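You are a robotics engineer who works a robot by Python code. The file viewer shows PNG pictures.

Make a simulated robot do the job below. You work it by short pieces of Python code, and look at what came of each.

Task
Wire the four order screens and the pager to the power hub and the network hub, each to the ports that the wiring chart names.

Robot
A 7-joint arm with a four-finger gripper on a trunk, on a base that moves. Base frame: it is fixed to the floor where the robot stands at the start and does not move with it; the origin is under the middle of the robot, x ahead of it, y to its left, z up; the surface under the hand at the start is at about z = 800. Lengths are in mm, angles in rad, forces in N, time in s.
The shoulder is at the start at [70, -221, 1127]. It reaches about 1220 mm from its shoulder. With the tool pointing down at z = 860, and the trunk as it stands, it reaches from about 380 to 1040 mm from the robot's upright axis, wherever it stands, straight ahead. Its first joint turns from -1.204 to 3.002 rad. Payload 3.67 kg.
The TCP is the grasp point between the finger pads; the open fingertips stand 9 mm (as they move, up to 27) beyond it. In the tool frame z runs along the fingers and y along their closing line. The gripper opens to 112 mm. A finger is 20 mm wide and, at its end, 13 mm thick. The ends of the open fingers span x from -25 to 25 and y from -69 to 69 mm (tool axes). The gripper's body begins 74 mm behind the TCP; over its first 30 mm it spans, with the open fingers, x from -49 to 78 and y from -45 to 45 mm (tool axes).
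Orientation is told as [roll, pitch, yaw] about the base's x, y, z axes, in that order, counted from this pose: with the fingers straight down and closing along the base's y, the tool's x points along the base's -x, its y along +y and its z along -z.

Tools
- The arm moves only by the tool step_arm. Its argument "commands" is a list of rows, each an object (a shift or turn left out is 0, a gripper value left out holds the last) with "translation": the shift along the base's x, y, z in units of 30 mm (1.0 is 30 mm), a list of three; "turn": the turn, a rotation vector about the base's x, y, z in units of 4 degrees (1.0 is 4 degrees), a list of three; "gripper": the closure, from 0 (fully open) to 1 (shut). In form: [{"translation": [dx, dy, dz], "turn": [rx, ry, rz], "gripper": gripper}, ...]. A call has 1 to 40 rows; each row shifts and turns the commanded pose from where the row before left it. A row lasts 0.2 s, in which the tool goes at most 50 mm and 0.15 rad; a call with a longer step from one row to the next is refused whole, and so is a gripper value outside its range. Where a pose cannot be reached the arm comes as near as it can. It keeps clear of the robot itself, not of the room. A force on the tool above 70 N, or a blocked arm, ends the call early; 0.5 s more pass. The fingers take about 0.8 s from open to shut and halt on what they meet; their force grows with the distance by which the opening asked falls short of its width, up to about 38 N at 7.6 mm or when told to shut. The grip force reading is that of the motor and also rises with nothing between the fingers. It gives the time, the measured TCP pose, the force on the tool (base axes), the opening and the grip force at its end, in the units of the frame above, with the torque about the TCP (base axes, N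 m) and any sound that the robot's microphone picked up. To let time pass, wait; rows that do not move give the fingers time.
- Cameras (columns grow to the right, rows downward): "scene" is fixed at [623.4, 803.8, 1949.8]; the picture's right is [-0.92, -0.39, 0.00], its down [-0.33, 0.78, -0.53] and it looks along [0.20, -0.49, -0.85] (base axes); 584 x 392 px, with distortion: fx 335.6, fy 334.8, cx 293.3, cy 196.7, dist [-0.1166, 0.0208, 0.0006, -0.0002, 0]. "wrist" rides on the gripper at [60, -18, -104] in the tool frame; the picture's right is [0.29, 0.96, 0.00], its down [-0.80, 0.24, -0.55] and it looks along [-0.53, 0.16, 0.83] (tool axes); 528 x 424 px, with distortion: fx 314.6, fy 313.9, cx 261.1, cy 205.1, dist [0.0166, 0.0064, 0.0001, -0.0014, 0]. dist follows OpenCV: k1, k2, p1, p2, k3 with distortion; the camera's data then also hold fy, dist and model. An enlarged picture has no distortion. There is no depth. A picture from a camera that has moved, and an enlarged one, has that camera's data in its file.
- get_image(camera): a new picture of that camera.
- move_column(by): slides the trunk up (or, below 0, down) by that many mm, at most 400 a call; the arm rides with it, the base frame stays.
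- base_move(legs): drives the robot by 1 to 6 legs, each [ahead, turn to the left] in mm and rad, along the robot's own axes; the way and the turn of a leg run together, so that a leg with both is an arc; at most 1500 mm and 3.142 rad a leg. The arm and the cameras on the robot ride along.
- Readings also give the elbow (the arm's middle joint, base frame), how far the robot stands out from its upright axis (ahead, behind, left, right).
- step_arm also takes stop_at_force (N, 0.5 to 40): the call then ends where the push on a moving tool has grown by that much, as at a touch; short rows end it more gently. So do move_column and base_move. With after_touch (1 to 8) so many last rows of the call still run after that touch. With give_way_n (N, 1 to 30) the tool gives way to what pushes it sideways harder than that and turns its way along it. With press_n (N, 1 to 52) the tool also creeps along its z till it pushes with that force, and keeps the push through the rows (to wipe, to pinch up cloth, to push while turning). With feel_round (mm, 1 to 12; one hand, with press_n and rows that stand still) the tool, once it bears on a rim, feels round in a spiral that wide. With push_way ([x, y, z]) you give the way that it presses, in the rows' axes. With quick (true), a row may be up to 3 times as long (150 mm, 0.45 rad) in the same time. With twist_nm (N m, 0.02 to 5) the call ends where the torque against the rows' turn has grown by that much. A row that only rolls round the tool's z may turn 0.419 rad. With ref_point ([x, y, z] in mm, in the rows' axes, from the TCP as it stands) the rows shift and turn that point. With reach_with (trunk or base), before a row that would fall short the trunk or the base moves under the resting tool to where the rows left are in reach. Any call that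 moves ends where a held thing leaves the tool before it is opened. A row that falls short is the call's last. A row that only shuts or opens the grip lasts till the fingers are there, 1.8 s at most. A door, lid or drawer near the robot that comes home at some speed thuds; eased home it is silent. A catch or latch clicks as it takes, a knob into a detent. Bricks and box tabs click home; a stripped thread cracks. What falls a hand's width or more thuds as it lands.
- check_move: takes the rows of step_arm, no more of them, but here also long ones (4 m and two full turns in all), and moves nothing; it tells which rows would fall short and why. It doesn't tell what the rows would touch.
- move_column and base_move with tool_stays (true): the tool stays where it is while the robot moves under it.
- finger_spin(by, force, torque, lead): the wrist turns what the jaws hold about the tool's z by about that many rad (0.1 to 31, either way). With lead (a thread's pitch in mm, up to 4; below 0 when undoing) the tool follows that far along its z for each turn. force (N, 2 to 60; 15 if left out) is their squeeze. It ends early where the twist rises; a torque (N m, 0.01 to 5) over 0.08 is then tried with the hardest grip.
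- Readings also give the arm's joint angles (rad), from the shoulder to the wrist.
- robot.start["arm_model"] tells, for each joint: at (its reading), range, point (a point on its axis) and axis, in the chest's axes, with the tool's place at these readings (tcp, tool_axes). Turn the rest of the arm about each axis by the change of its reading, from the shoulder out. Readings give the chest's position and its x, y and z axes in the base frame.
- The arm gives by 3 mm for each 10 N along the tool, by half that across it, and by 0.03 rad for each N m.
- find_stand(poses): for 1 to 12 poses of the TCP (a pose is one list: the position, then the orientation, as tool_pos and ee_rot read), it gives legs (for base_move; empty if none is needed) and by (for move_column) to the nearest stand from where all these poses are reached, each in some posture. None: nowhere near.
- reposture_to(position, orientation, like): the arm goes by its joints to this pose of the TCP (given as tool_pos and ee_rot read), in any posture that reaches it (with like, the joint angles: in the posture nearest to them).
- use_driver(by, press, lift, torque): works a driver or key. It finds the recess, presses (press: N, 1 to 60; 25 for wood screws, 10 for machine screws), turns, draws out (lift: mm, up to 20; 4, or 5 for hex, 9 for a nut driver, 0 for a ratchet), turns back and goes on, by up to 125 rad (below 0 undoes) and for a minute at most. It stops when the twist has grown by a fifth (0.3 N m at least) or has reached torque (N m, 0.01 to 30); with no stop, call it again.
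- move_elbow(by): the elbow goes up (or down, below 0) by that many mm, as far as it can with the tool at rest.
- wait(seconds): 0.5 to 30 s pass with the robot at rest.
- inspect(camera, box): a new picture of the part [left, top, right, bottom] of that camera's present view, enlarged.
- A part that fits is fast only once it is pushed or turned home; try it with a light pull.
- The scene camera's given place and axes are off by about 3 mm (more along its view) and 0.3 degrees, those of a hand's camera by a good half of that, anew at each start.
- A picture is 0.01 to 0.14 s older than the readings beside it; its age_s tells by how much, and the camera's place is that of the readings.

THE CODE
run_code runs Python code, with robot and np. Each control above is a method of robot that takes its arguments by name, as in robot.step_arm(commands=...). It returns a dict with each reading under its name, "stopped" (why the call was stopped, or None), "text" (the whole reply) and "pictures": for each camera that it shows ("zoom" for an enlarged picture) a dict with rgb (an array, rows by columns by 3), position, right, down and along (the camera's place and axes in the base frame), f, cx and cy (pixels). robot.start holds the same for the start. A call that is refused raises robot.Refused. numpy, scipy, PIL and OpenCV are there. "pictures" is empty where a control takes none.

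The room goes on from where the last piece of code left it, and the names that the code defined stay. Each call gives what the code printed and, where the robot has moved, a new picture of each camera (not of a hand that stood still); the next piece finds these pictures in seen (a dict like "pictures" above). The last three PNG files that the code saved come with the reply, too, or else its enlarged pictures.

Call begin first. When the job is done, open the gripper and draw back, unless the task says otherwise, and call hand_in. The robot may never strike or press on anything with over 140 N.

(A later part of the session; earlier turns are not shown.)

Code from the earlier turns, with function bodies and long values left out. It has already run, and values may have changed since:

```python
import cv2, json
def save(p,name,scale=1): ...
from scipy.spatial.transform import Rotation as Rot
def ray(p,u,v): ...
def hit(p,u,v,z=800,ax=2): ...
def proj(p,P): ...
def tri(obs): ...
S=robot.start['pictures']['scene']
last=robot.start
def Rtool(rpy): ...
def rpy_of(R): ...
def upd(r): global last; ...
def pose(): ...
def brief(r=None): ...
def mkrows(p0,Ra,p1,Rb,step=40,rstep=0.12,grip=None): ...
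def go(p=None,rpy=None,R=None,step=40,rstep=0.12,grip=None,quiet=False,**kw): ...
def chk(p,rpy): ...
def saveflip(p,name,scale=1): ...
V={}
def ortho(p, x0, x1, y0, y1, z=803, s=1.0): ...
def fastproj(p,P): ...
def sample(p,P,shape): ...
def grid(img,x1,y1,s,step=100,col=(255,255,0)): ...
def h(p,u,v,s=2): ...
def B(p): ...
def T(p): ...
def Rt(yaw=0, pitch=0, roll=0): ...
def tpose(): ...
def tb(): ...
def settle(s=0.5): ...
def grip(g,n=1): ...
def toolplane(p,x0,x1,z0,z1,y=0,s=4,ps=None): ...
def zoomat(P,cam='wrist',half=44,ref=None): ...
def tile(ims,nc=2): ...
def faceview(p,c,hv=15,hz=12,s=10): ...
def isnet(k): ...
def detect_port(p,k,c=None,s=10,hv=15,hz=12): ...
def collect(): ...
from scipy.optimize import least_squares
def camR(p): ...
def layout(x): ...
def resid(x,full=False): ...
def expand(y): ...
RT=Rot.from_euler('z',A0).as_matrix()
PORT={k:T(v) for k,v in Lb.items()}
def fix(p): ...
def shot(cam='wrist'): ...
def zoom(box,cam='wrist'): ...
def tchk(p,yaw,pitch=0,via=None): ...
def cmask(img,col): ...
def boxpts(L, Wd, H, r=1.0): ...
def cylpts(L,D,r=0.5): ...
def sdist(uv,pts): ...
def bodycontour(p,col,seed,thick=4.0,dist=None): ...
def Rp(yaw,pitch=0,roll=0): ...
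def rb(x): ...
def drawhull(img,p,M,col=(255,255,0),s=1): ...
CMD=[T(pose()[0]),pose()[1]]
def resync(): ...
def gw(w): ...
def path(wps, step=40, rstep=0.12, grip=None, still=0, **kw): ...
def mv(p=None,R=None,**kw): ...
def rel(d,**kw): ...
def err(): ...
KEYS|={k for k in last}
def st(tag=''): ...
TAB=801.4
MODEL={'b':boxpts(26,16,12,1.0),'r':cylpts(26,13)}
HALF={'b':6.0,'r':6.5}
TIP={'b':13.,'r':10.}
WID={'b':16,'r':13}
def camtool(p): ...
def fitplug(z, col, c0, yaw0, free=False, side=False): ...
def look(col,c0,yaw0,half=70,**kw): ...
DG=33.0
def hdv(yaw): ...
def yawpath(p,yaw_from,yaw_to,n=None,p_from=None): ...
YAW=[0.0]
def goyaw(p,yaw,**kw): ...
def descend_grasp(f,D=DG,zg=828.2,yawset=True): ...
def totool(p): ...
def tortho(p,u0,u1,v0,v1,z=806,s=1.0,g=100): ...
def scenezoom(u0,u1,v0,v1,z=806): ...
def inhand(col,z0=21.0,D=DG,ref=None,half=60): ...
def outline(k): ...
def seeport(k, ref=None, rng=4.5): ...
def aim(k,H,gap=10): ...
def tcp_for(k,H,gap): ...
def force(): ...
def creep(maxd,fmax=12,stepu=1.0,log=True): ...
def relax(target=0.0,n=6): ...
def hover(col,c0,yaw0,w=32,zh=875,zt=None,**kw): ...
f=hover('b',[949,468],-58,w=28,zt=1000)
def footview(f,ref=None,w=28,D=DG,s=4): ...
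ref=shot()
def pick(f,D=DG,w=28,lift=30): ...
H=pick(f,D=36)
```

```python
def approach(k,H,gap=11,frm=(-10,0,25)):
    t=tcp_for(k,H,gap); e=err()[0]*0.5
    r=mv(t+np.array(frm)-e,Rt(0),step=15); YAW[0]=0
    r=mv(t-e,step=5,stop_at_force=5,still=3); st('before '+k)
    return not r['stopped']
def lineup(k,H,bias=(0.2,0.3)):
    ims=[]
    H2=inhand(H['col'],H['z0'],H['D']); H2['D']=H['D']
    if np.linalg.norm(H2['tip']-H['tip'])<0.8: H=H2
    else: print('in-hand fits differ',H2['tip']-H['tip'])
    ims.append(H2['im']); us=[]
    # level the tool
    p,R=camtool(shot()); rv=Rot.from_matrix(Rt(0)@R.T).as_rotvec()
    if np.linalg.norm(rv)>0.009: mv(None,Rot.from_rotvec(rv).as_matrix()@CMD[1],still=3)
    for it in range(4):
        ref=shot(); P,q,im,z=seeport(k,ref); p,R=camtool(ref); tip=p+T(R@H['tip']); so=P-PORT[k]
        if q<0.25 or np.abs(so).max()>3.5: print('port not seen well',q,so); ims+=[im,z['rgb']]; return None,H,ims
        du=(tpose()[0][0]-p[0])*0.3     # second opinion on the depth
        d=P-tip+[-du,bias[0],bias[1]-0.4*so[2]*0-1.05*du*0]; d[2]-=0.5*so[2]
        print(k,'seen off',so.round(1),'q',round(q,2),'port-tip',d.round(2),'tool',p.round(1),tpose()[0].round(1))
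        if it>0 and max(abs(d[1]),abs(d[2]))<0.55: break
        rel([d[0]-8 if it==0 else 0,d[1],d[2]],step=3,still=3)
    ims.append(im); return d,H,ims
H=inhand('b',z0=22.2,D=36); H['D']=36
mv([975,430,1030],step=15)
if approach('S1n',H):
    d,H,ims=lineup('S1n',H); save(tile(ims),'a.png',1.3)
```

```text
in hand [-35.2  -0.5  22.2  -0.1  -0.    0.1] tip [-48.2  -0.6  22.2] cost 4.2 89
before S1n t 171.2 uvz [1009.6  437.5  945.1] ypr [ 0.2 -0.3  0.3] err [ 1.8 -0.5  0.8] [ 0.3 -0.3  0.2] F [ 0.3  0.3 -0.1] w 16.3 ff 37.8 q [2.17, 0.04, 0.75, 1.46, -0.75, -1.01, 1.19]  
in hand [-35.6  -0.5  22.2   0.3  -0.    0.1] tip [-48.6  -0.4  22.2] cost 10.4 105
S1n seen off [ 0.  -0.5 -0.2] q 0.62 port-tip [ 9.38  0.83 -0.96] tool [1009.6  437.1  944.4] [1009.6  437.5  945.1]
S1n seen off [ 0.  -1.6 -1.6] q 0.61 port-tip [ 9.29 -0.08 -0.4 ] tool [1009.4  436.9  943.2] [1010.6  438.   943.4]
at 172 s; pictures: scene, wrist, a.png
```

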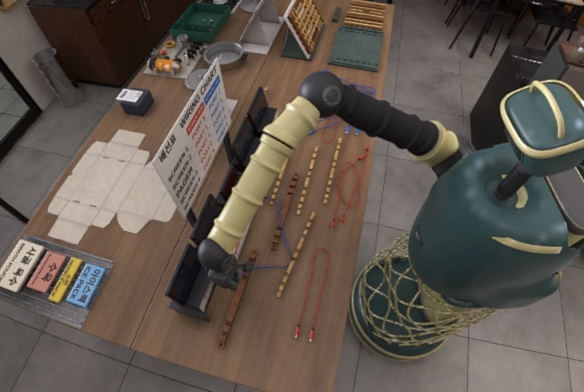

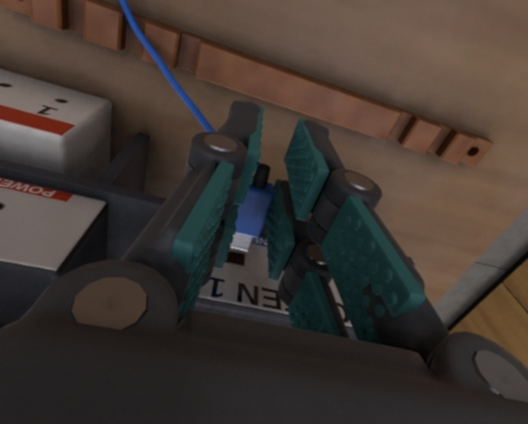

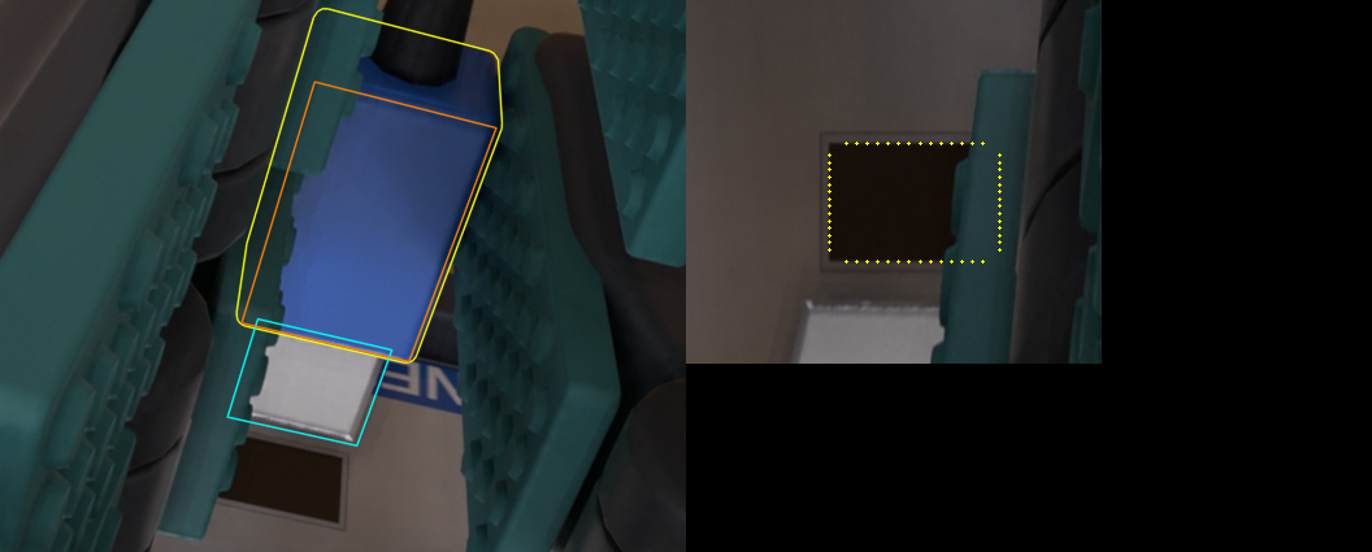

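```python
def push_in(k,H,d,fhome=15):
    gap=d[0]; rel([gap-2.5,d[1]*.7,d[2]*.7],step=3,still=3); u0=CMD[0][0]+2.5; L=TIP[H['col']]; snap=False; log=[]; c0=CMD[0].copy()
    for i in range(30):
        F=force(); lat=np.array([F[1]*0.12,F[2]*0.22]); lat[np.abs([F[1],F[2]])<0.8]=0; lat=np.clip(lat,-.5,.5)
        r=rel([1.0,lat[0],lat[1]],still=3); F=force(); dep=CMD[0][0]-u0+0.3*min(F[0],0)
        if 'heard' in r: snap=True
        log.append('%.1f:(%.1f %.1f %.1f)%s'%(dep,*F,' '+r['heard'] if 'heard' in r else ''))
        if r['stopped']: res='stopped'; break
        if dep<3 and F[0]<-8.5: res='stuck at mouth'; break
        if snap and F[0]<-fhome+2: res='home'; break
        if F[0]<-fhome-3: res='hard stop, no snap'; break
        if dep>L+4: res='too deep'; break
    print(' '.join(log)); print(k,res,'side shift',(CMD[0]-c0)[1:].round(1))
    return res
def release(k,H,up=25):
    relax(); u1=CMD[0][0]; F=relax(3.0,n=4); print('light pull',F.round(1),'drew',round(u1-CMD[0][0],1),{q:last[q] for q in last if q not in KEYS} or '')
    held=F[0]>1.8
    relax(-3,n=4); relax(-0.5,n=3)
    if not held: print('NOT HELD'); return False,[]
    grip(gw(WID[H['col']]+8)); rel([-2,0,up],step=5); rel([-25,0,25],step=15,still=2); st('off')
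    z2=zoomat(B(PORT[k]-[12,0,0]),half=50); z3=zoomat(B(PORT[k]-[12,0,0]),'scene',half=48,ref=S)
    return True,[z2['rgb'],z3['rgb']]
res=push_in('S1n',H,d)
if res=='home':
    ok,ims=release('S1n',H)
    if ok: save(tile(ims),'a.png',1.2)
else: save(zoomat(B(PORT['S1n'])),'a.png',2)
```

```text
-1.5:(-0.1 -0.1 -0.6) -0.6:(-0.4 0.3 0.2) 0.3:(-0.6 -0.7 0.0) 0.9:(-2.0 -1.7 -0.2) 1.9:(-2.1 -1.4 0.6) 2.7:(-2.7 -2.2 0.5) 3.3:(-4.0 -2.1 -0.1) 4.6:(-3.0 -1.7 -0.3) 5.6:(-3.0 -2.0 -0.2) 6.3:(-3.9 -1.3 1.6) 7.3:(-3.9 0.9 0.2) 7.8:(-5.5 0.3 -0.1) 8.4:(-7.0 -0.3 0.3) 9.1:(-7.9 -0.5 0.1) 9.5:(-10.1 -0.8 0.0) 10.2:(-10.9 -1.0 0.3) 12.2:(-7.7 1.1 1.8) snap 13.1:(-7.9 -0.0 -0.3) 13.4:(-10.5 0.4 -0.4) 13.9:(-12.0 -1.3 0.3) 14.0:(-14.8 -0.7 0.5)
S1n home side shift [-1.6  0.7]
light pull [2.2 1.3 0.1] drew 1.2 
off t 204.1 uvz [1004.9  439.5  993.1] ypr [ 0.2 -0.2  0.3] err [ 0.4  1.2 -0.6] [ 0.3 -0.2  0.2] F [-0.2 -0.2  0.1] w 24.1 ff 0.1 q [2.21, 0.05, 0.78, 1.45, -0.73, -1.07, 1.18]
at 204 s; pictures: scene, wrist, a.png
```

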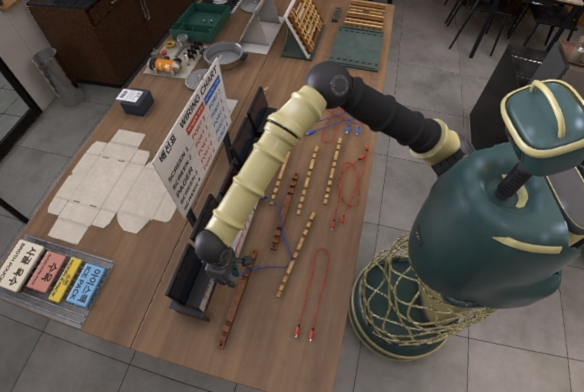

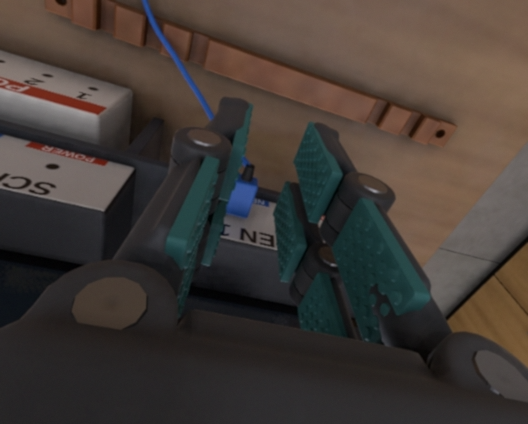

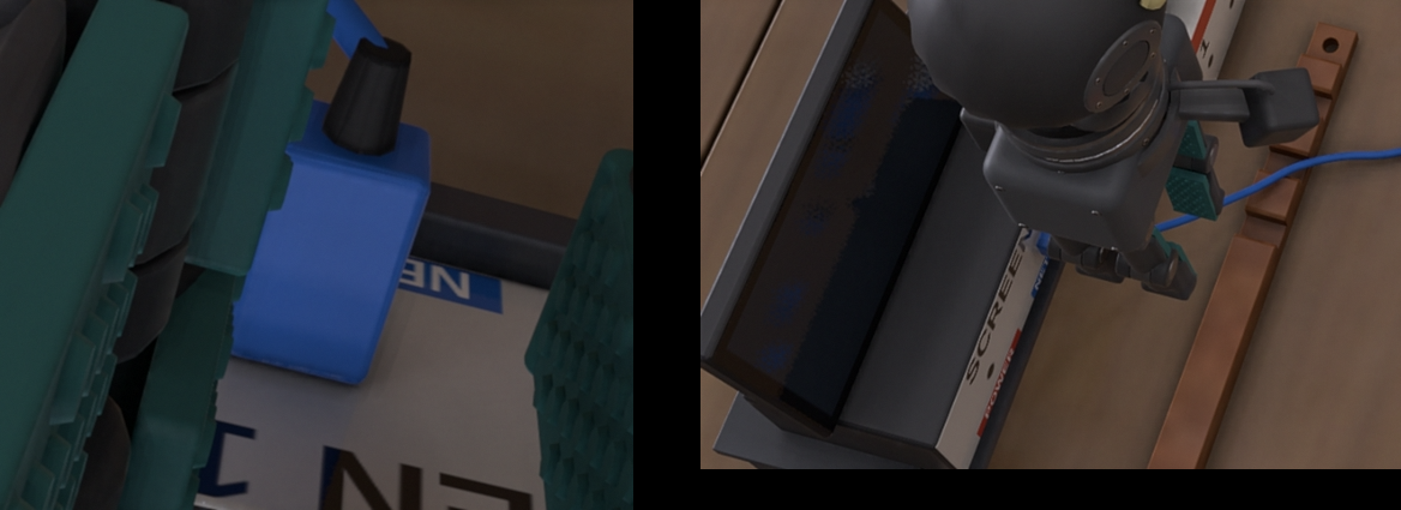

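```python
mv([940,420,1030]); goyaw([830,200,960],90,grip=gw(70),still=3); st()
ref=shot(); save(tortho(ref,720,980,100,480,z=815,s=2.5,g=50),'a.png')
save(np.vstack([tortho(fix(V['s0']),760,880,60,540,z=817,s=2.5,g=20),tortho(fix(V['s1']),760,880,60,540,z=817,s=2.5,g=20)]),'b.png')
```

```text
t 208.3 uvz [832.3 202.7 959.9] ypr [89.8 -0.5  0.1] err [ 2.3  2.7 -0.1] [ 0.5  0.1 -0.2] F [-0.1 -0.2  0.2] w 70.1 ff 0.0 q [2.31, 0.56, 0.86, 2.21, -1.18, -1.02, 0.03]
at 208 s; pictures: scene, wrist, a.png, b.png
```

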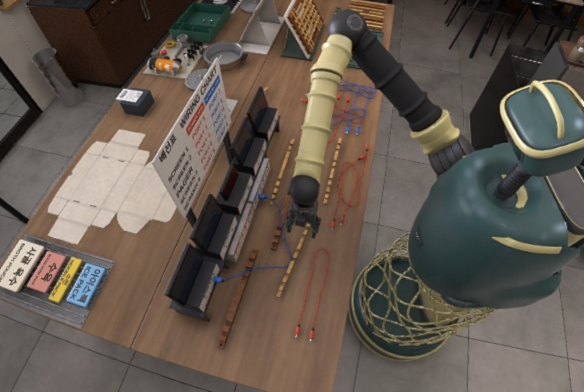

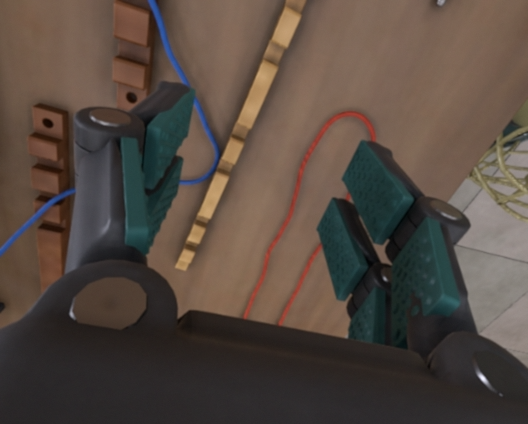

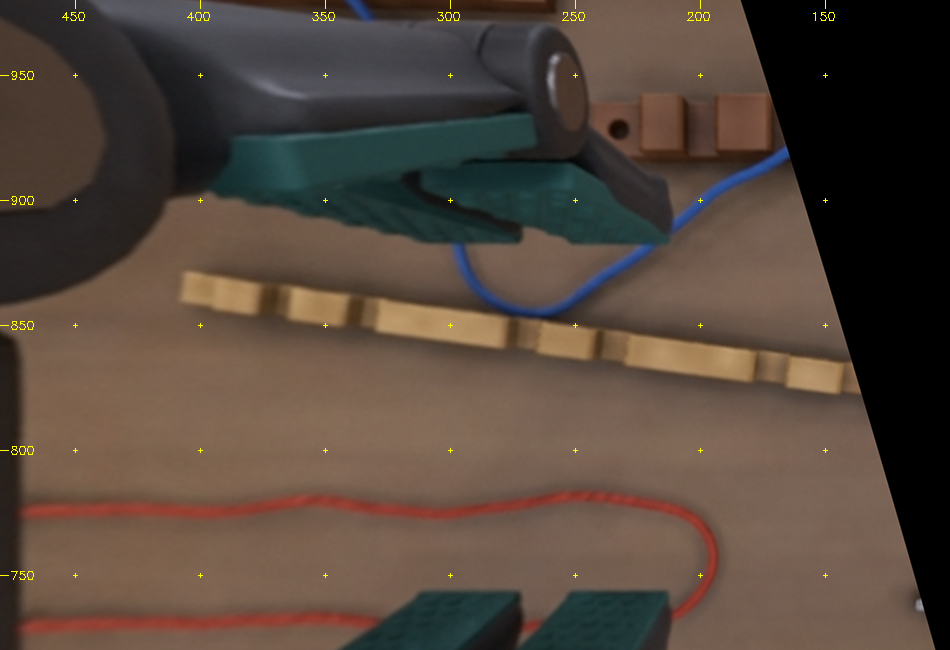

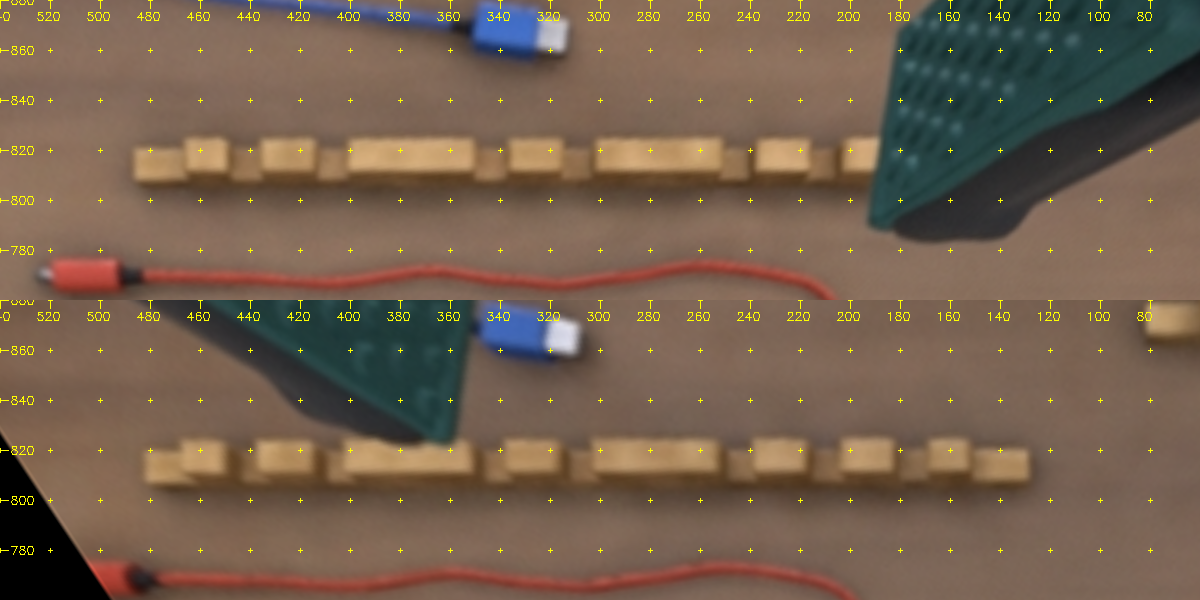

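```python
e=np.r_[(camtool(ref)[0]-CMD[0])[:2],0]*0.8
def movestick(c,yaw,c2,yaw2,w=12,e=np.zeros(3),ztip=807,lift=4):
    z=ztip+27
    goyaw(np.r_[c,880]-e,yaw,grip=gw(w+14),step=20,still=2)
    r=mv(np.r_[c,z]-e,step=5,stop_at_force=3,still=1); st('down')
    if r['stopped']: return False
    grip(gw(w-4)); st('pinch')
    rel([0,0,lift],step=2)
    goyaw(np.r_[c2,z+lift]-e,yaw2,step=6,rstep=0.02,still=2); st('moved')
    r=rel([0,0,-lift-0.5],step=1,stop_at_force=2,still=1)
    grip(gw(w+14)); rel([0,0,60],step=10,still=2); st('off'); return True
movestick([837,205],81.4,[818.5,277],90,e=e)
rel([0,-40,60],grip=gw(70),still=2)
ref=shot(); save(tortho(ref,720,980,150,520,z=817,s=2.5,g=20),'a.png')
```

```text
down t 212.4 uvz [835.9 204.8 834.3] ypr [81.5 -0.3  0.4] err [0.  0.1 0.3] [0.3 0.4 0.1] F [0.5 0.2 0.9] w 26.4 ff 0.0 q [2.15, 0.47, 0.73, 2.19, -1.39, -0.85, 0.29]  
pinch t 213.0 uvz [837.1 204.4 835. ] ypr [81.6 -0.3  0.5] err [ 1.3 -0.3  1. ] [0.4 0.4 0.2] F [-0.5 -0.4  0.7] w 11.6 ff 15.6 q [2.15, 0.47, 0.73, 2.19, -1.38, -0.85, 0.28]  
moved t 217.1 uvz [817.5 278.9 838.6] ypr [90.3 -0.3  0.4] err [0.1 2.2 0.6] [0.3 0.4 0.3] F [ 0.  -0.3 -0.3] w 11.6 ff 15.2 q [2.1, 0.35, 0.83, 2.13, -1.35, -0.87, 0.21]  
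off t 221.3 uvz [818.8 277.6 895.7] ypr [90.3 -0.3  0.3] err [ 0.2 -0.4  1.6] [ 0.1 -0.1  0.1] F [-0.4 -0.2  0.4] w 26.4 ff 0.0 q [2.18, 0.38, 0.87, 2.14, -1.25, -0.93, 0.15]
at 222 s; pictures: scene, wrist, a.png
```

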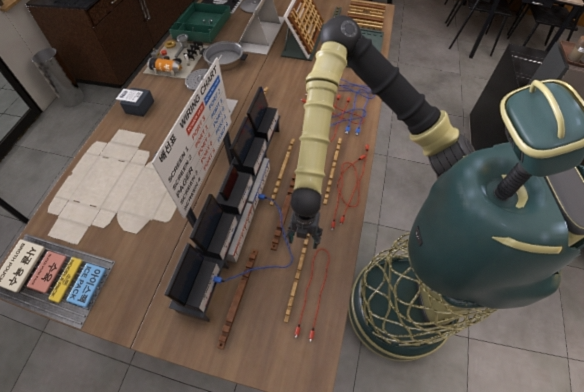

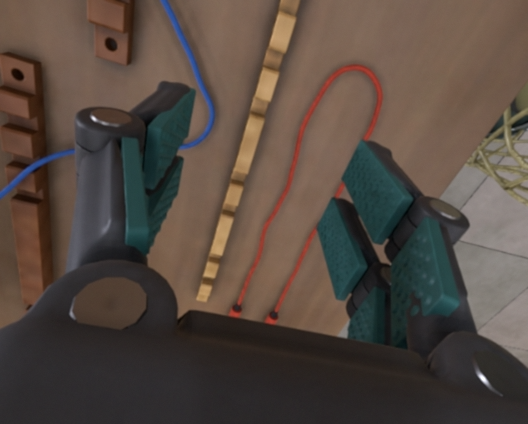

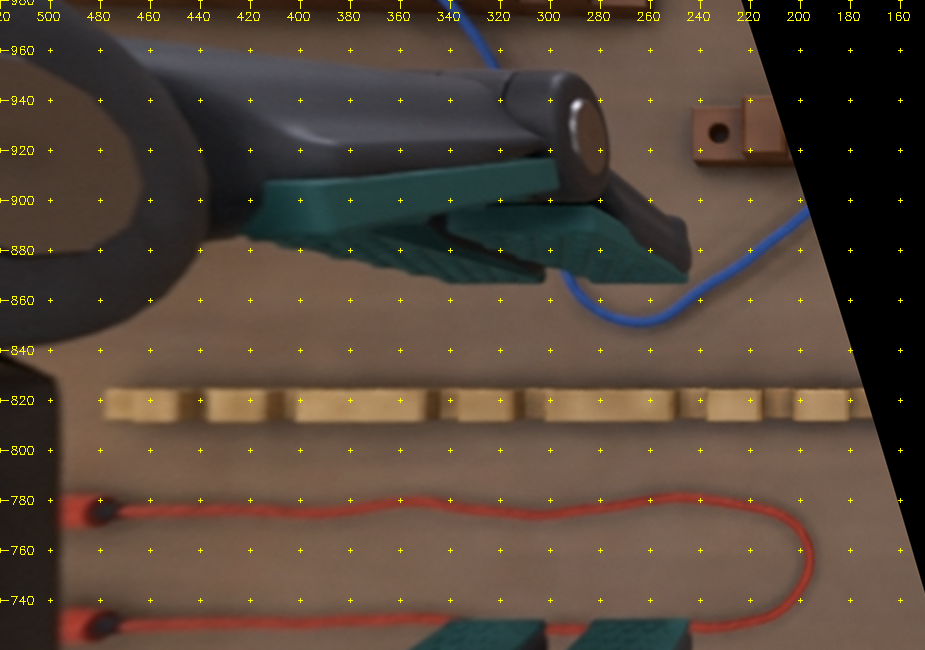

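```python
c0=[771,507]
goyaw([760,470,930],60,grip=gw(80)); mv([735,500,870],Rt(10,-15),step=20,still=3); YAW[0]=10
V['r1']=zoomat(B([771,512,807]),half=70)
goyaw([771,500,880],90,step=20,still=3); st()
V['r2']=zoomat(B([771,512,807]),half=60)
cons=[bodycontour(V[k],'r',B([771,507,807])) for k in('r1','r2')]
def rb(x):
    M=cylpts(x[4],x[5])@Rp(x[3]).T+B(x[:3]); out=[]
    for j,(k,c) in enumerate(zip(('r1','r2'),cons)):
        out.append(sdist(fastproj(V[k],M+(B([x[6],x[7],0]) if j else 0)),c)+0.5)
    return np.r_[np.concatenate(out),x[6]*5,x[7]*5]
s_=least_squares(rb,[771,520,807.5,90,26,13,0,0],loss='cauchy',f_scale=1.0); print(s_.x,np.median(abs(s_.fun))); xr=s_.x
ims=[]
for j,(k,c) in enumerate(zip(('r1','r2'),cons)):
    im=V[k]['rgb'].copy(); o=B(xr[:3])+(B([xr[6],xr[7],0]) if j else 0)
    drawhull(im,V[k],cylpts(*xr[4:6])@Rp(xr[3]).T+o); drawhull(im,V[k],(cylpts(10,5.5,1)+[10,0,0])@Rp(xr[3]).T+o,(0,255,255))
    ims.append(im)
save(tile(ims),'a.png',1.5)
```

```text
t 230.5 uvz [770.2 500.7 879.7] ypr [90.  -0.2 -0.1] err [-0.8  0.7 -0.3] [ 0.2 -0.1 -0. ] F [-0.1 -0.1  0.3] w 79.8 ff 0.1 q [1.92, 0.05, 1.17, 1.79, -1.28, -1.14, 0.31]  
[787.97 528.52 788.02  89.78  28.22  14.27 -16.71   0.95] 0.5042884016212952
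at 231 s; pictures: scene, wrist, a.png
```

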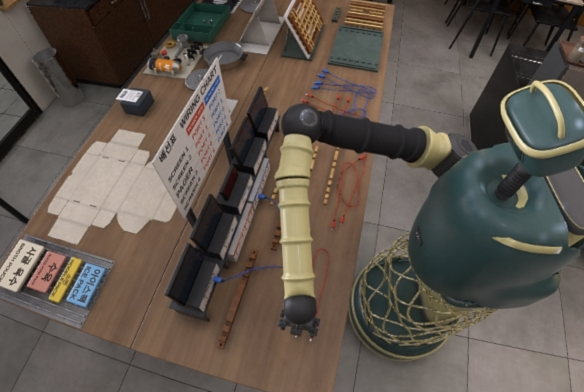

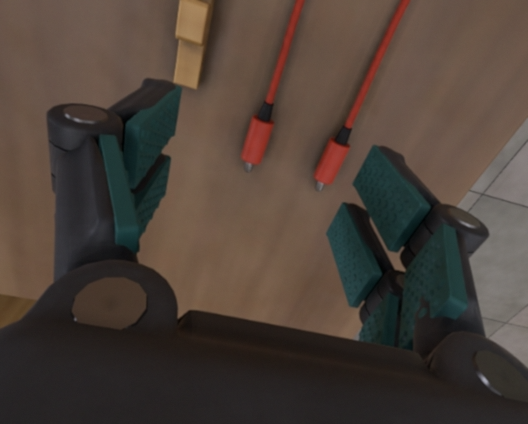

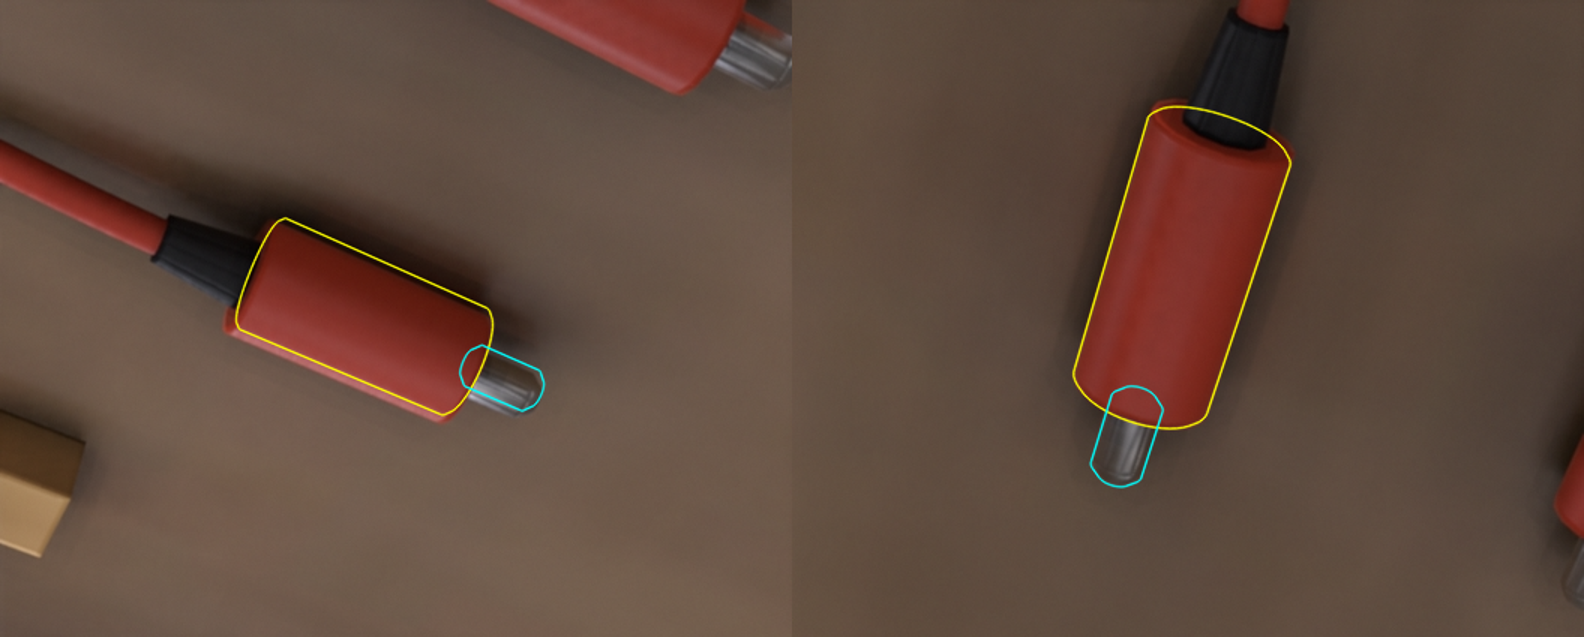

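```python
ims=[]
for k in('r1','r2'):
    f_=cv2.GaussianBlur(V[k]['rgb'].astype(np.float32),(0,0),0.8); q=(f_[...,0]-f_[...,1])/(f_[...,0]+10)
    ims.append(cv2.applyColorMap(np.clip(q*350,0,255).astype(np.uint8),cv2.COLORMAP_JET)[...,::-1])
    print(np.round(q[150:290:5,240] if k=='r1' else q[180,180:340:5],2))
def cmask(img,col):
    f=cv2.GaussianBlur(img.astype(np.float32),(0,0),0.8); r,g,b=f[...,0],f[...,1],f[...,2]
    if col=='b': m=((b-r)>0.30*b+3)&((b-g)>0.2*b)
    else: m=((r-g)/(r+10)>0.36)&((r-g)>18)
    return m.astype(np.uint8)
cons=[bodycontour(V[k],'r',B([771,507,807])) for k in('r1','r2')]
def rb(x):
    M=cylpts(x[4],x[5],0.8)@Rp(x[3]).T+B([x[0],x[1],TAB+x[5]/2]); out=[]
    for j,(k,c) in enumerate(zip(('r1','r2'),cons)):
        out.append(sdist(fastproj(V[k],M+(B([x[6],x[7],0]) if j else 0)),c)+0.5)
    return np.r_[np.concatenate(out),x[6],x[7],x[2]]
s_=least_squares(rb,[771,520,0,90,26,13,0,0],loss='cauchy',f_scale=1.0); print(s_.x,np.median(abs(s_.fun))); xr=s_.x; xr[2]=TAB+xr[5]/2
for j,(k,c) in enumerate(zip(('r1','r2'),cons)):
    im=V[k]['rgb'].copy(); o=B(xr[:3])+(B([xr[6],xr[7],0]) if j else 0)
    drawhull(im,V[k],cylpts(*xr[4:6],0.8)@Rp(xr[3]).T+o); drawhull(im,V[k],(cylpts(10,5.5,1.5)+[9.5,0,0])@Rp(xr[3]).T+o,(0,255,255))
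    for q in c.astype(int): im[q[1],q[0]]=(255,0,255)
    ims.append(im)
save(tile(ims),'a.png',1.4)
```

```text
[0.3  0.3  0.31 0.33 0.41 0.61 0.65 0.65 0.64 0.63 0.62 0.6  0.58 0.59 0.58 0.57 0.55 0.53 0.52 0.54 0.53 0.4  0.32 0.17 0.17 0.18 0.18 0.18]
[0.2  0.21 0.22 0.21 0.2  0.28 0.57 0.59 0.57 0.56 0.59 0.62 0.61 0.59 0.57 0.57 0.56 0.57 0.57 0.58 0.6  0.61 0.62 0.63 0.63 0.6  0.31 0.18 0.2  0.21 0.22
 0.22]
[772.77 521.6   -0.    89.8   25.67  13.06   0.5   -1.21] 0.5035372661324331
at 231 s; pictures: a.png
```

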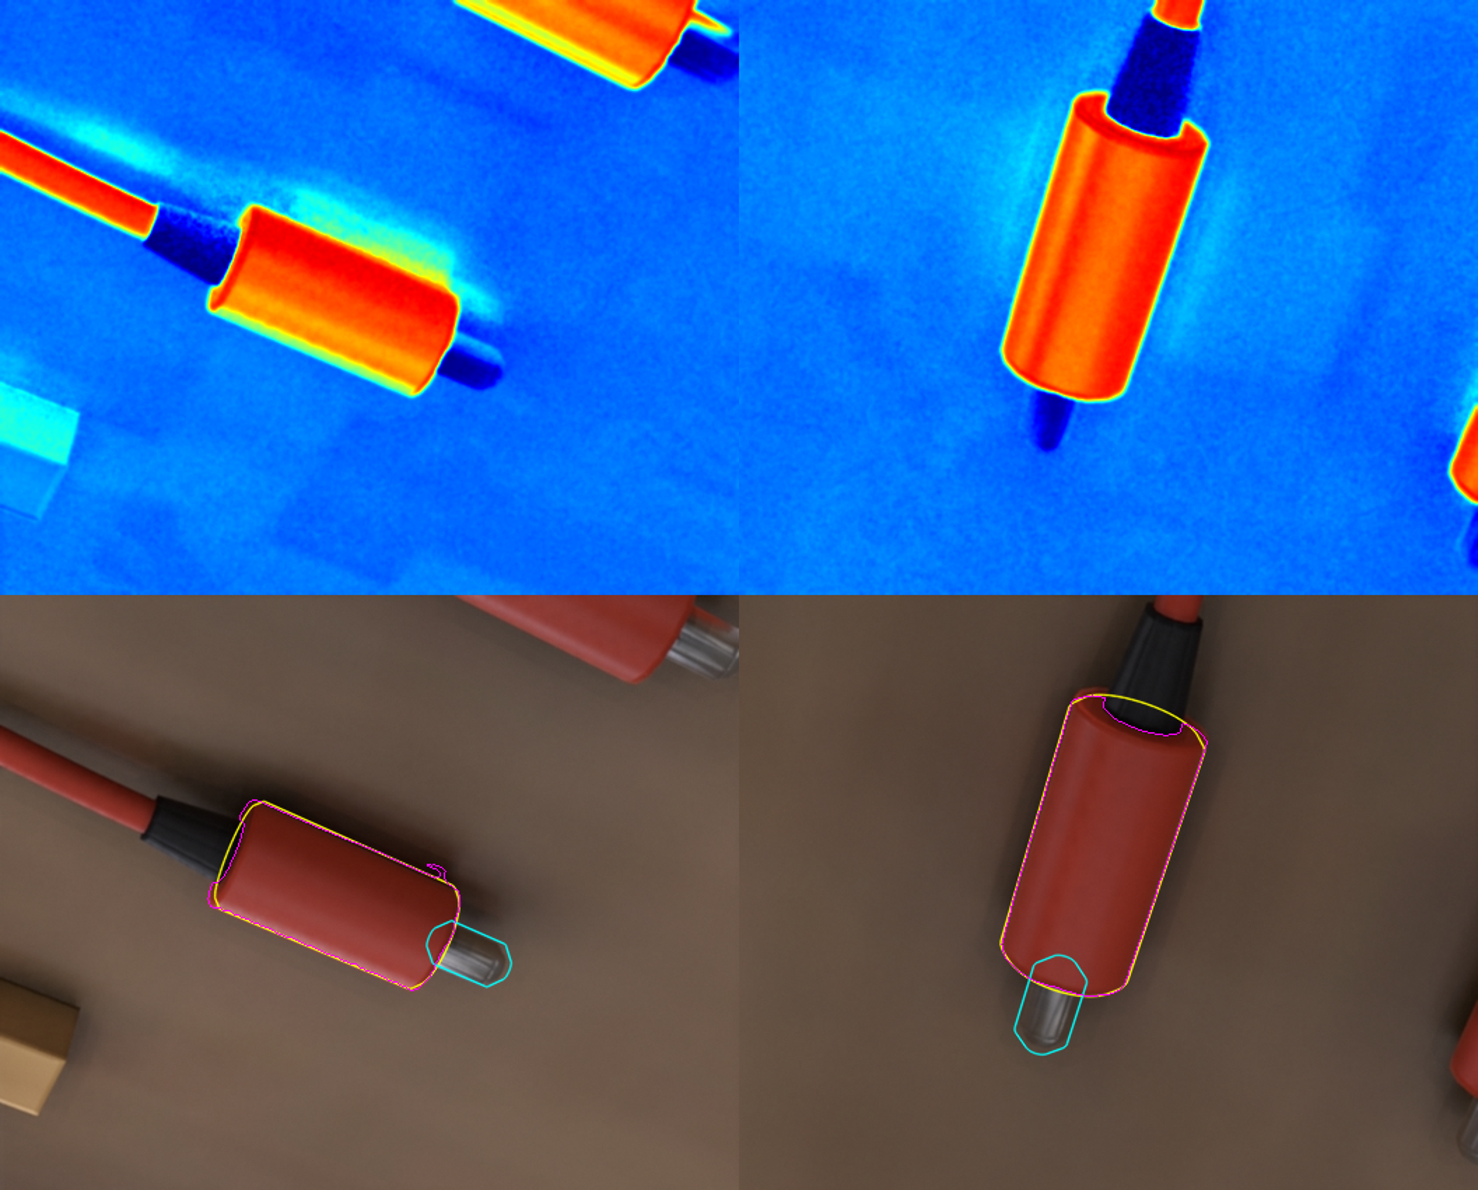

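```python
MODEL['r']=cylpts(26.2,13,0.6); TIP['r']=9.5; TIPR=cylpts(9.5,5.5,1.5)+[9.5,0,0]
def pick(f,D=DG,w=28,lift=30,zmax=829.8):
    col=f['col']; cur,Rc=camtool(f['z']); tgt=f['front']-D*f['hd']
    d=tgt-cur; d[2]=0; base=CMD[0]+d; dz=cur[2]-CMD[0][2]
    dR=Rt(f['yaw'])@Rc.T; rv=Rot.from_matrix(dR).as_rotvec(); YAW[0]=f['yaw']
    if np.linalg.norm(rv[:2])<0.007: rv[:2]=0
    Rn=Rot.from_rotvec(rv).as_matrix()@CMD[1]
    grip(gw(w))
    r=path([(base,Rn)],step=20,still=1); r=mv([base[0],base[1],852-dz],step=15,still=2)
    f2=look(col,(f['front']-13*f['hd'])[:2],f['yaw'],half=60); cur,Rc=camtool(f2['z'])
    if f2['mis']<0.7 and np.linalg.norm(f2['front']-f['front'])<4: tgt=f2['front']-D*f['hd']
    d=tgt-cur; d[2]=0; print('fine',d.round(1))
    base=CMD[0]+d; dz=cur[2]-CMD[0][2]
    r=path([([base[0],base[1],847-dz],None),([base[0],base[1],833-dz],None)],step=4,stop_at_force=3)
    if not r['stopped']: r=mv([base[0],base[1],823-dz],step=1.5,stop_at_force=3)
    zc=camtool(shot())[0][2]; zt=tpose()[0][2]; print('touch at',round(zc,1),round(zt,1),bool(r['stopped']),'F',force().round(1))
    zm=0.6*zc+0.4*zt
    if zm>zmax or not r['stopped']:
        print('NOT on the table'); return None
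    zm=827.2+(zm-827.2)*(0.6 if zm<829.5 else 0.9)
    return shut(col,zm+1.2-TAB-HALF[col],D,lift)
def shut(col,z0,D,lift=30,up=1.2):
    rel([0,0,up],still=1); grip(1.0); st('shut')
    rel([0,0,lift],step=8,still=2)
    H=inhand(col,z0=z0,D=D); H['D']=D
    return H
f=hover('r',[773,508],90,w=26)
H=pick(f,w=26)
if H: save(tile([f['im'],H['im']]),'a.png',1.4)
```

```text
hover t 231.4 uvz [772.6 488.9 876.2] ypr [90.  -0.2 -0.1] err [-0.4  0.9  1.2] [ 0.2 -0.1 -0. ] F [-0.  -0.1 -0.5] w 26.3 ff 0.1 q [1.92, 0.07, 1.16, 1.82, -1.29, -1.12, 0.31]  
plug r front [771.7 521.1 807.9] yaw 89.7 misfit 0.14 
plug r front [771.  520.  807.9] yaw 89.8 misfit 0.12 
fine [-0.5  0.2  0. ]
touch at 827.4 827.7 True F [-0.6 -0.1  1. ]
shut t 237.8 uvz [771.5 489.3 828.5] ypr [89.5 -0.2  0.2] err [ 0.7 -0.4 -0.4] [0.  0.1 0. ] F [ 0.1 -0.1  0.2] w 13.3 ff 38.0 q [1.88, 0.05, 1.11, 1.8, -1.34, -1.08, 0.34]  
in hand [-33.   -0.7  20.7   0.9  -0.1  -0. ] tip [-42.5  -0.6  20.7] cost 15.0 189
at 239 s; pictures: scene, wrist, a.png
```

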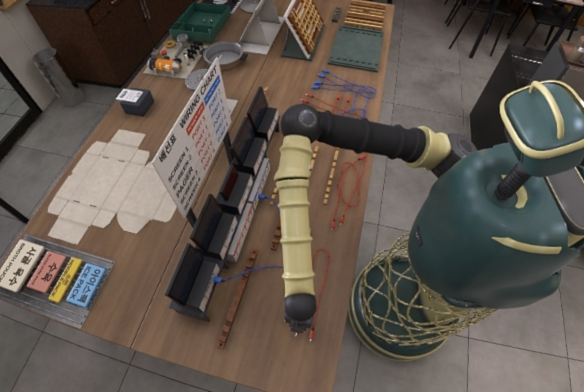

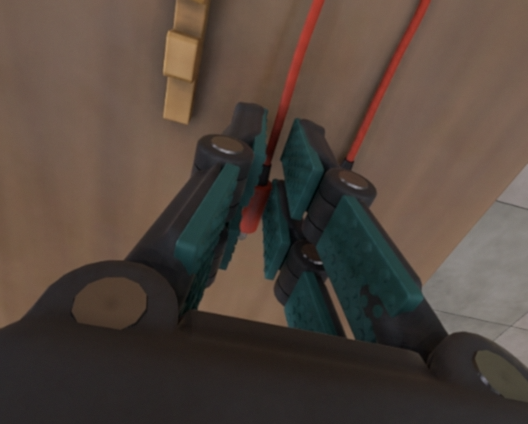

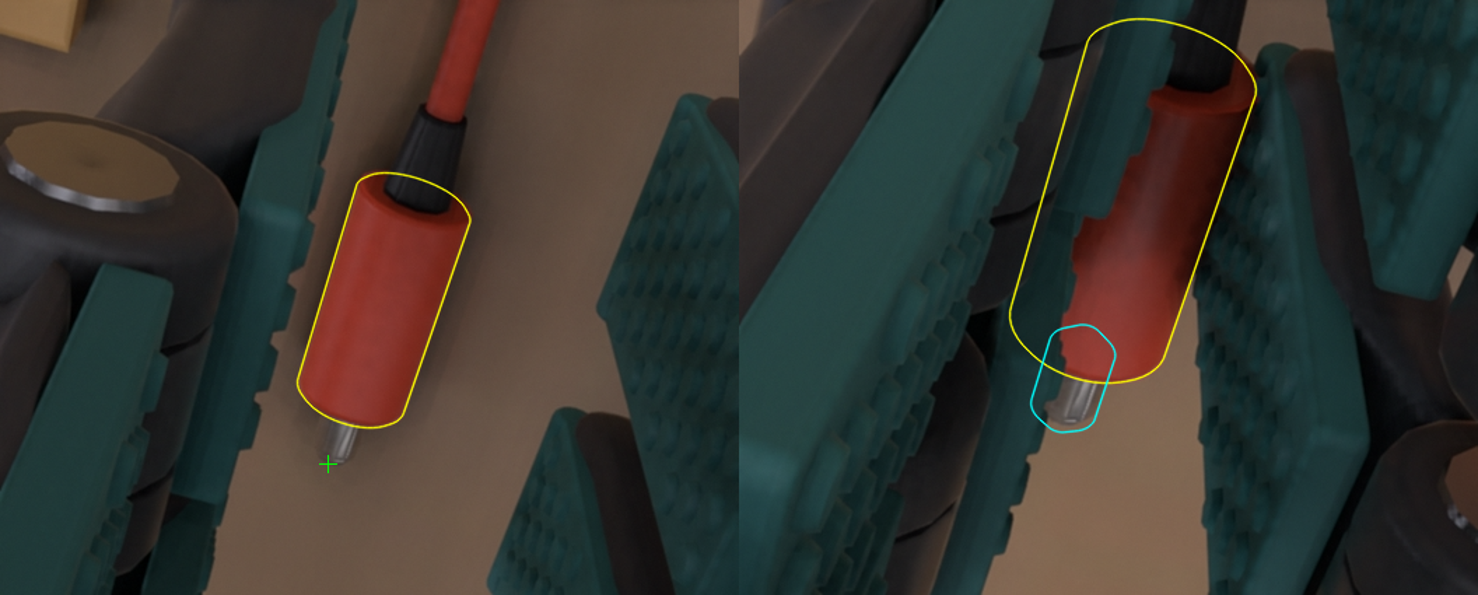

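```python
def route(pts,step=14,rstep=0.06,check=True,still=2):
    wps=[]; y0=YAW[0]; p0=CMD[0]
    for p,y in pts:
        wps+=yawpath(p,y0,y,p_from=p0); y0=y; p0=np.array(p,float)
    if check:
        rows=[]; a,Ra=B(CMD[0]),CMD[1]
        for pp,RR in wps: rows+=mkrows(a,Ra,B(pp),RR,120,0.35); a,Ra=B(pp),RR
        t=robot.check_move(commands=rows[:40])['text']
        if 'every row is in reach' not in t: print(t); return None
    r=path(wps,step=step,rstep=rstep,still=still); YAW[0]=y0; st('route'); return r
def over(u0=620,u1=1100,v0=-420,v1=680,s=1.3,z=806):
    return tortho(scenezoom(u0,u1,v0,v1),u0,u1,v0,v1,s=s,g=50,z=z)
route([([760,400,960],90),([752,290,1075],70),([790,245,1085],10)])
a_=scenezoom(650,1080,0,680)
route([([880,239,1000],0),([965,239,900],0)])
save(tile([a_['rgb'],scenezoom(650,1080,0,680)['rgb']]),'a.png',1.3)
```

```text
route t 247.9 uvz [ 792.4  242.5 1086.5] ypr [10.5  0.2 -0.1] err [ 2.4 -2.5  1.5] [-0.1  0.2  0.5] F [ 0.2 -0.  -0.1] w 13.3 ff 37.6 q [2.43, 0.53, 1.03, 2.16, -0.95, -1.19, 1.4]  
route t 252.3 uvz [965.7 235.8 902.1] ypr [0.5 0.2 0.1] err [ 0.7 -3.2  2.1] [0.1 0.2 0.5] F [ 0.3  0.  -0.2] w 13.3 ff 38.1 q [2.14, 0.48, 0.82, 1.89, -1.17, -1.02, 1.37]
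at 252 s; pictures: scene, wrist, a.png
```

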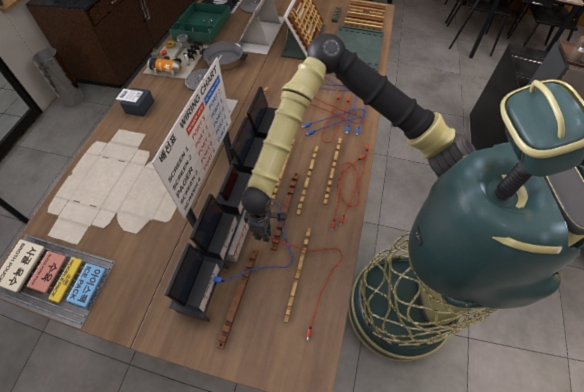

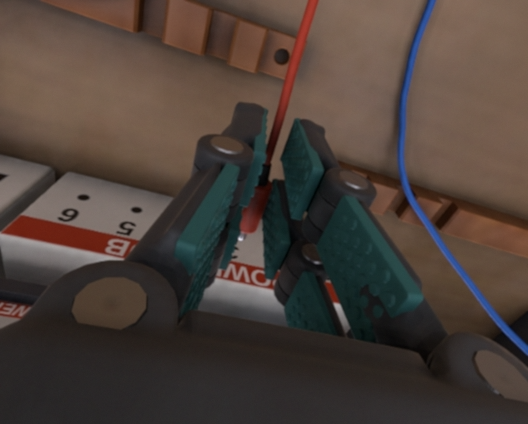

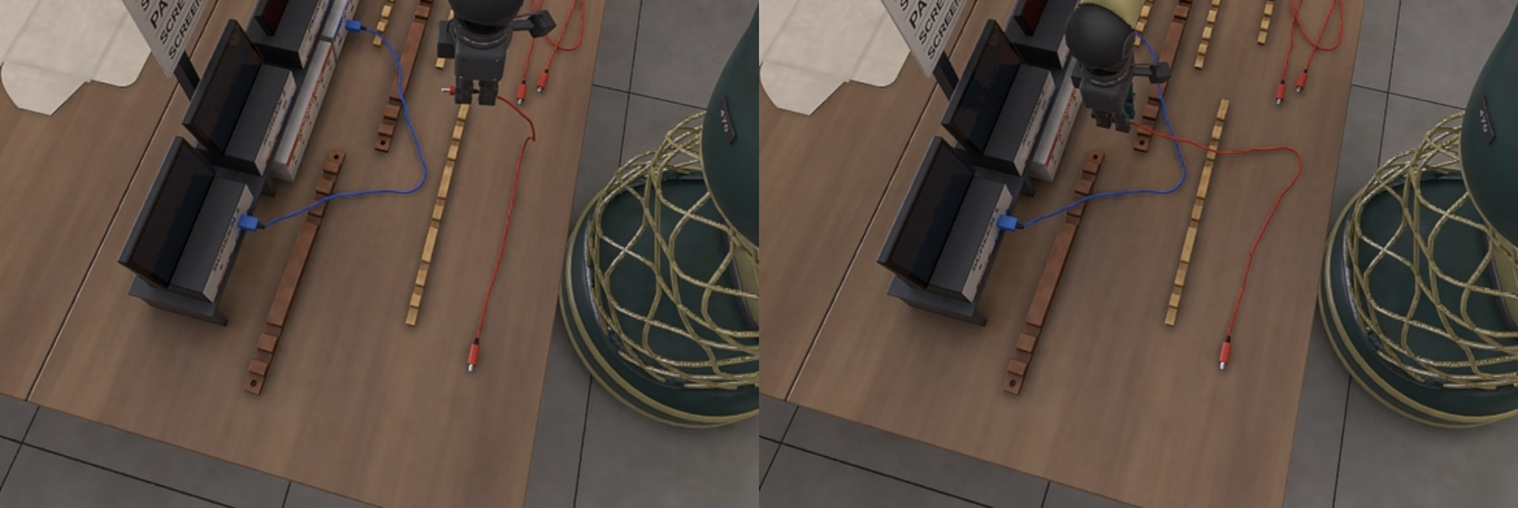

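```python
def sync_cmd(k=0.8):
    # make the remembered commanded pose agree with where the tool really is (moves nothing)
    p,R=camtool(shot()); e=0.6*p+0.4*tpose()[0]-CMD[0]; CMD[0]=CMD[0]+k*e
    rv=Rot.from_matrix(R@CMD[1].T).as_rotvec(); CMD[1]=Rot.from_rotvec(rv*k).as_matrix()@CMD[1]
def approach(k,H,gap=11,frm=(-10,0,25),side=0):
    t=tcp_for(k,H,gap)+[0,side,0]
    r=mv(t+np.array(frm),Rt(0),step=15,still=3); YAW[0]=0; sync_cmd()
    r=mv(t,Rt(0),step=5,stop_at_force=5,still=3); st('before '+k)
    return not r['stopped']
if approach('P3',H,side=-2):
    d,H,ims=lineup('P3',H,bias=(0,0.4)); save(tile(ims),'a.png',1.3)
```

```text
before P3 t 255.6 uvz [996.8 238.3 848.6] ypr [-0.1  0.2 -0.3] err [ 2.6  0.7 -0.5] [-0.3  0.2 -0.1] F [ 0.1 -0.2 -0.8] w 13.3 ff 38.1 q [2.06, 0.45, 0.79, 1.81, -1.2, -0.98, 1.35]  
in hand [-33.   -0.9  20.7   0.5  -0.1   0. ] tip [-42.5  -0.8  20.7] cost 14.4 185
P3 seen off [ 0.   1.3 -1.5] q 0.7 port-tip [9.68 2.22 0.07] tool [995.  239.  848.8] [996.8 238.3 848.6]
P3 seen off [ 0.  -0.8 -0.8] q 0.5 port-tip [8.12 0.3  0.02] tool [997.  238.9 849.2] [997.4 239.7 850.5]
at 257 s; pictures: scene, wrist, a.png
```

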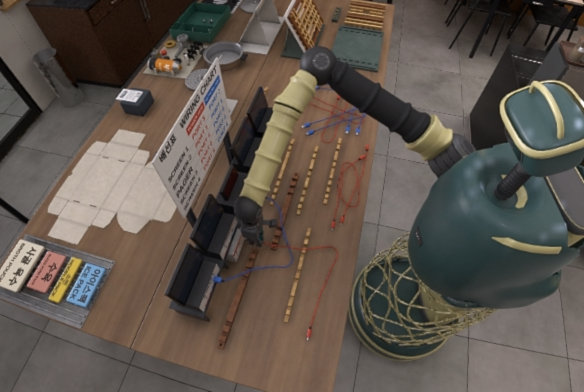

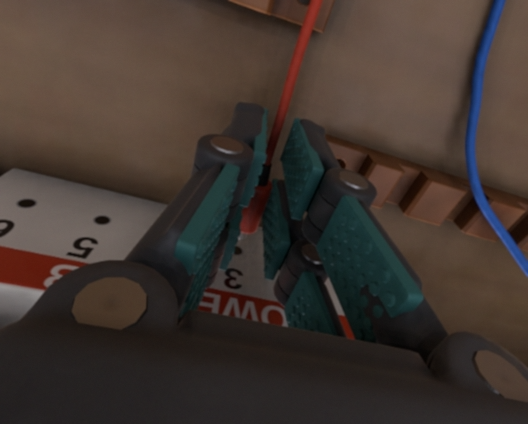

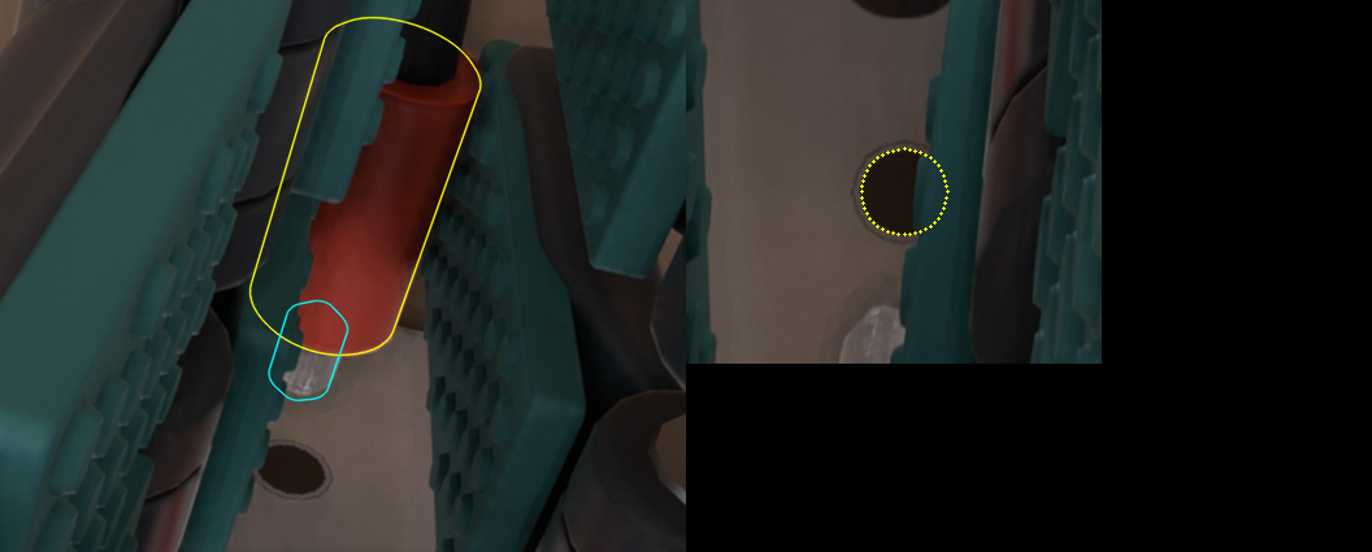

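```python
DONE={'N2':1,'S1n':1}
def finish(k,H,d,extra=[]):
    res=push_in(k,H,d)
    if res=='home':
        ok,ims=release(k,H)
        if ok: DONE[k]=1; save(tile(extra+ims),'a.png',1.0 if extra else 1.2); return True
    save(tile(extra+[zoomat(B(PORT[k]))['rgb']]),'a.png',1.2); return False
finish('P3',H,d)
```

```text
-1.6:(-0.4 0.2 -0.3) -0.6:(-0.4 -0.0 -0.3) 0.1:(-1.2 -0.8 1.5) 1.1:(-1.5 -0.7 0.8) 1.7:(-2.6 -0.1 -1.8) 2.5:(-3.2 -0.4 0.3) 3.3:(-4.1 0.8 0.5) 3.7:(-6.1 -0.2 0.3) 4.3:(-7.5 0.7 0.3) 4.7:(-9.2 1.1 0.7) 5.4:(-10.3 1.0 0.2) 7.2:(-7.7 0.0 0.0) 8.1:(-7.8 -1.5 0.7) snap 9.0:(-8.2 -0.0 0.0) 9.5:(-10.1 -1.4 0.6) 9.8:(-12.5 -0.2 0.7) 10.5:(-13.2 -0.4 0.8)
P3 home side shift [-0.1  0.1]
light pull [1.9 1.9 0.1] drew 1.3 
off t 285.2 uvz [990.4 239.2 899. ] ypr [ 0.   0.1 -0.2] err [ 3.6 -1.6  0.1] [-0.2  0.1  0. ] F [-0.1 -0.   0.3] w 21.7 ff 0.2 q [2.12, 0.47, 0.83, 1.83, -1.16, -1.04, 1.34]
at 285 s; pictures: scene, wrist, a.png
```

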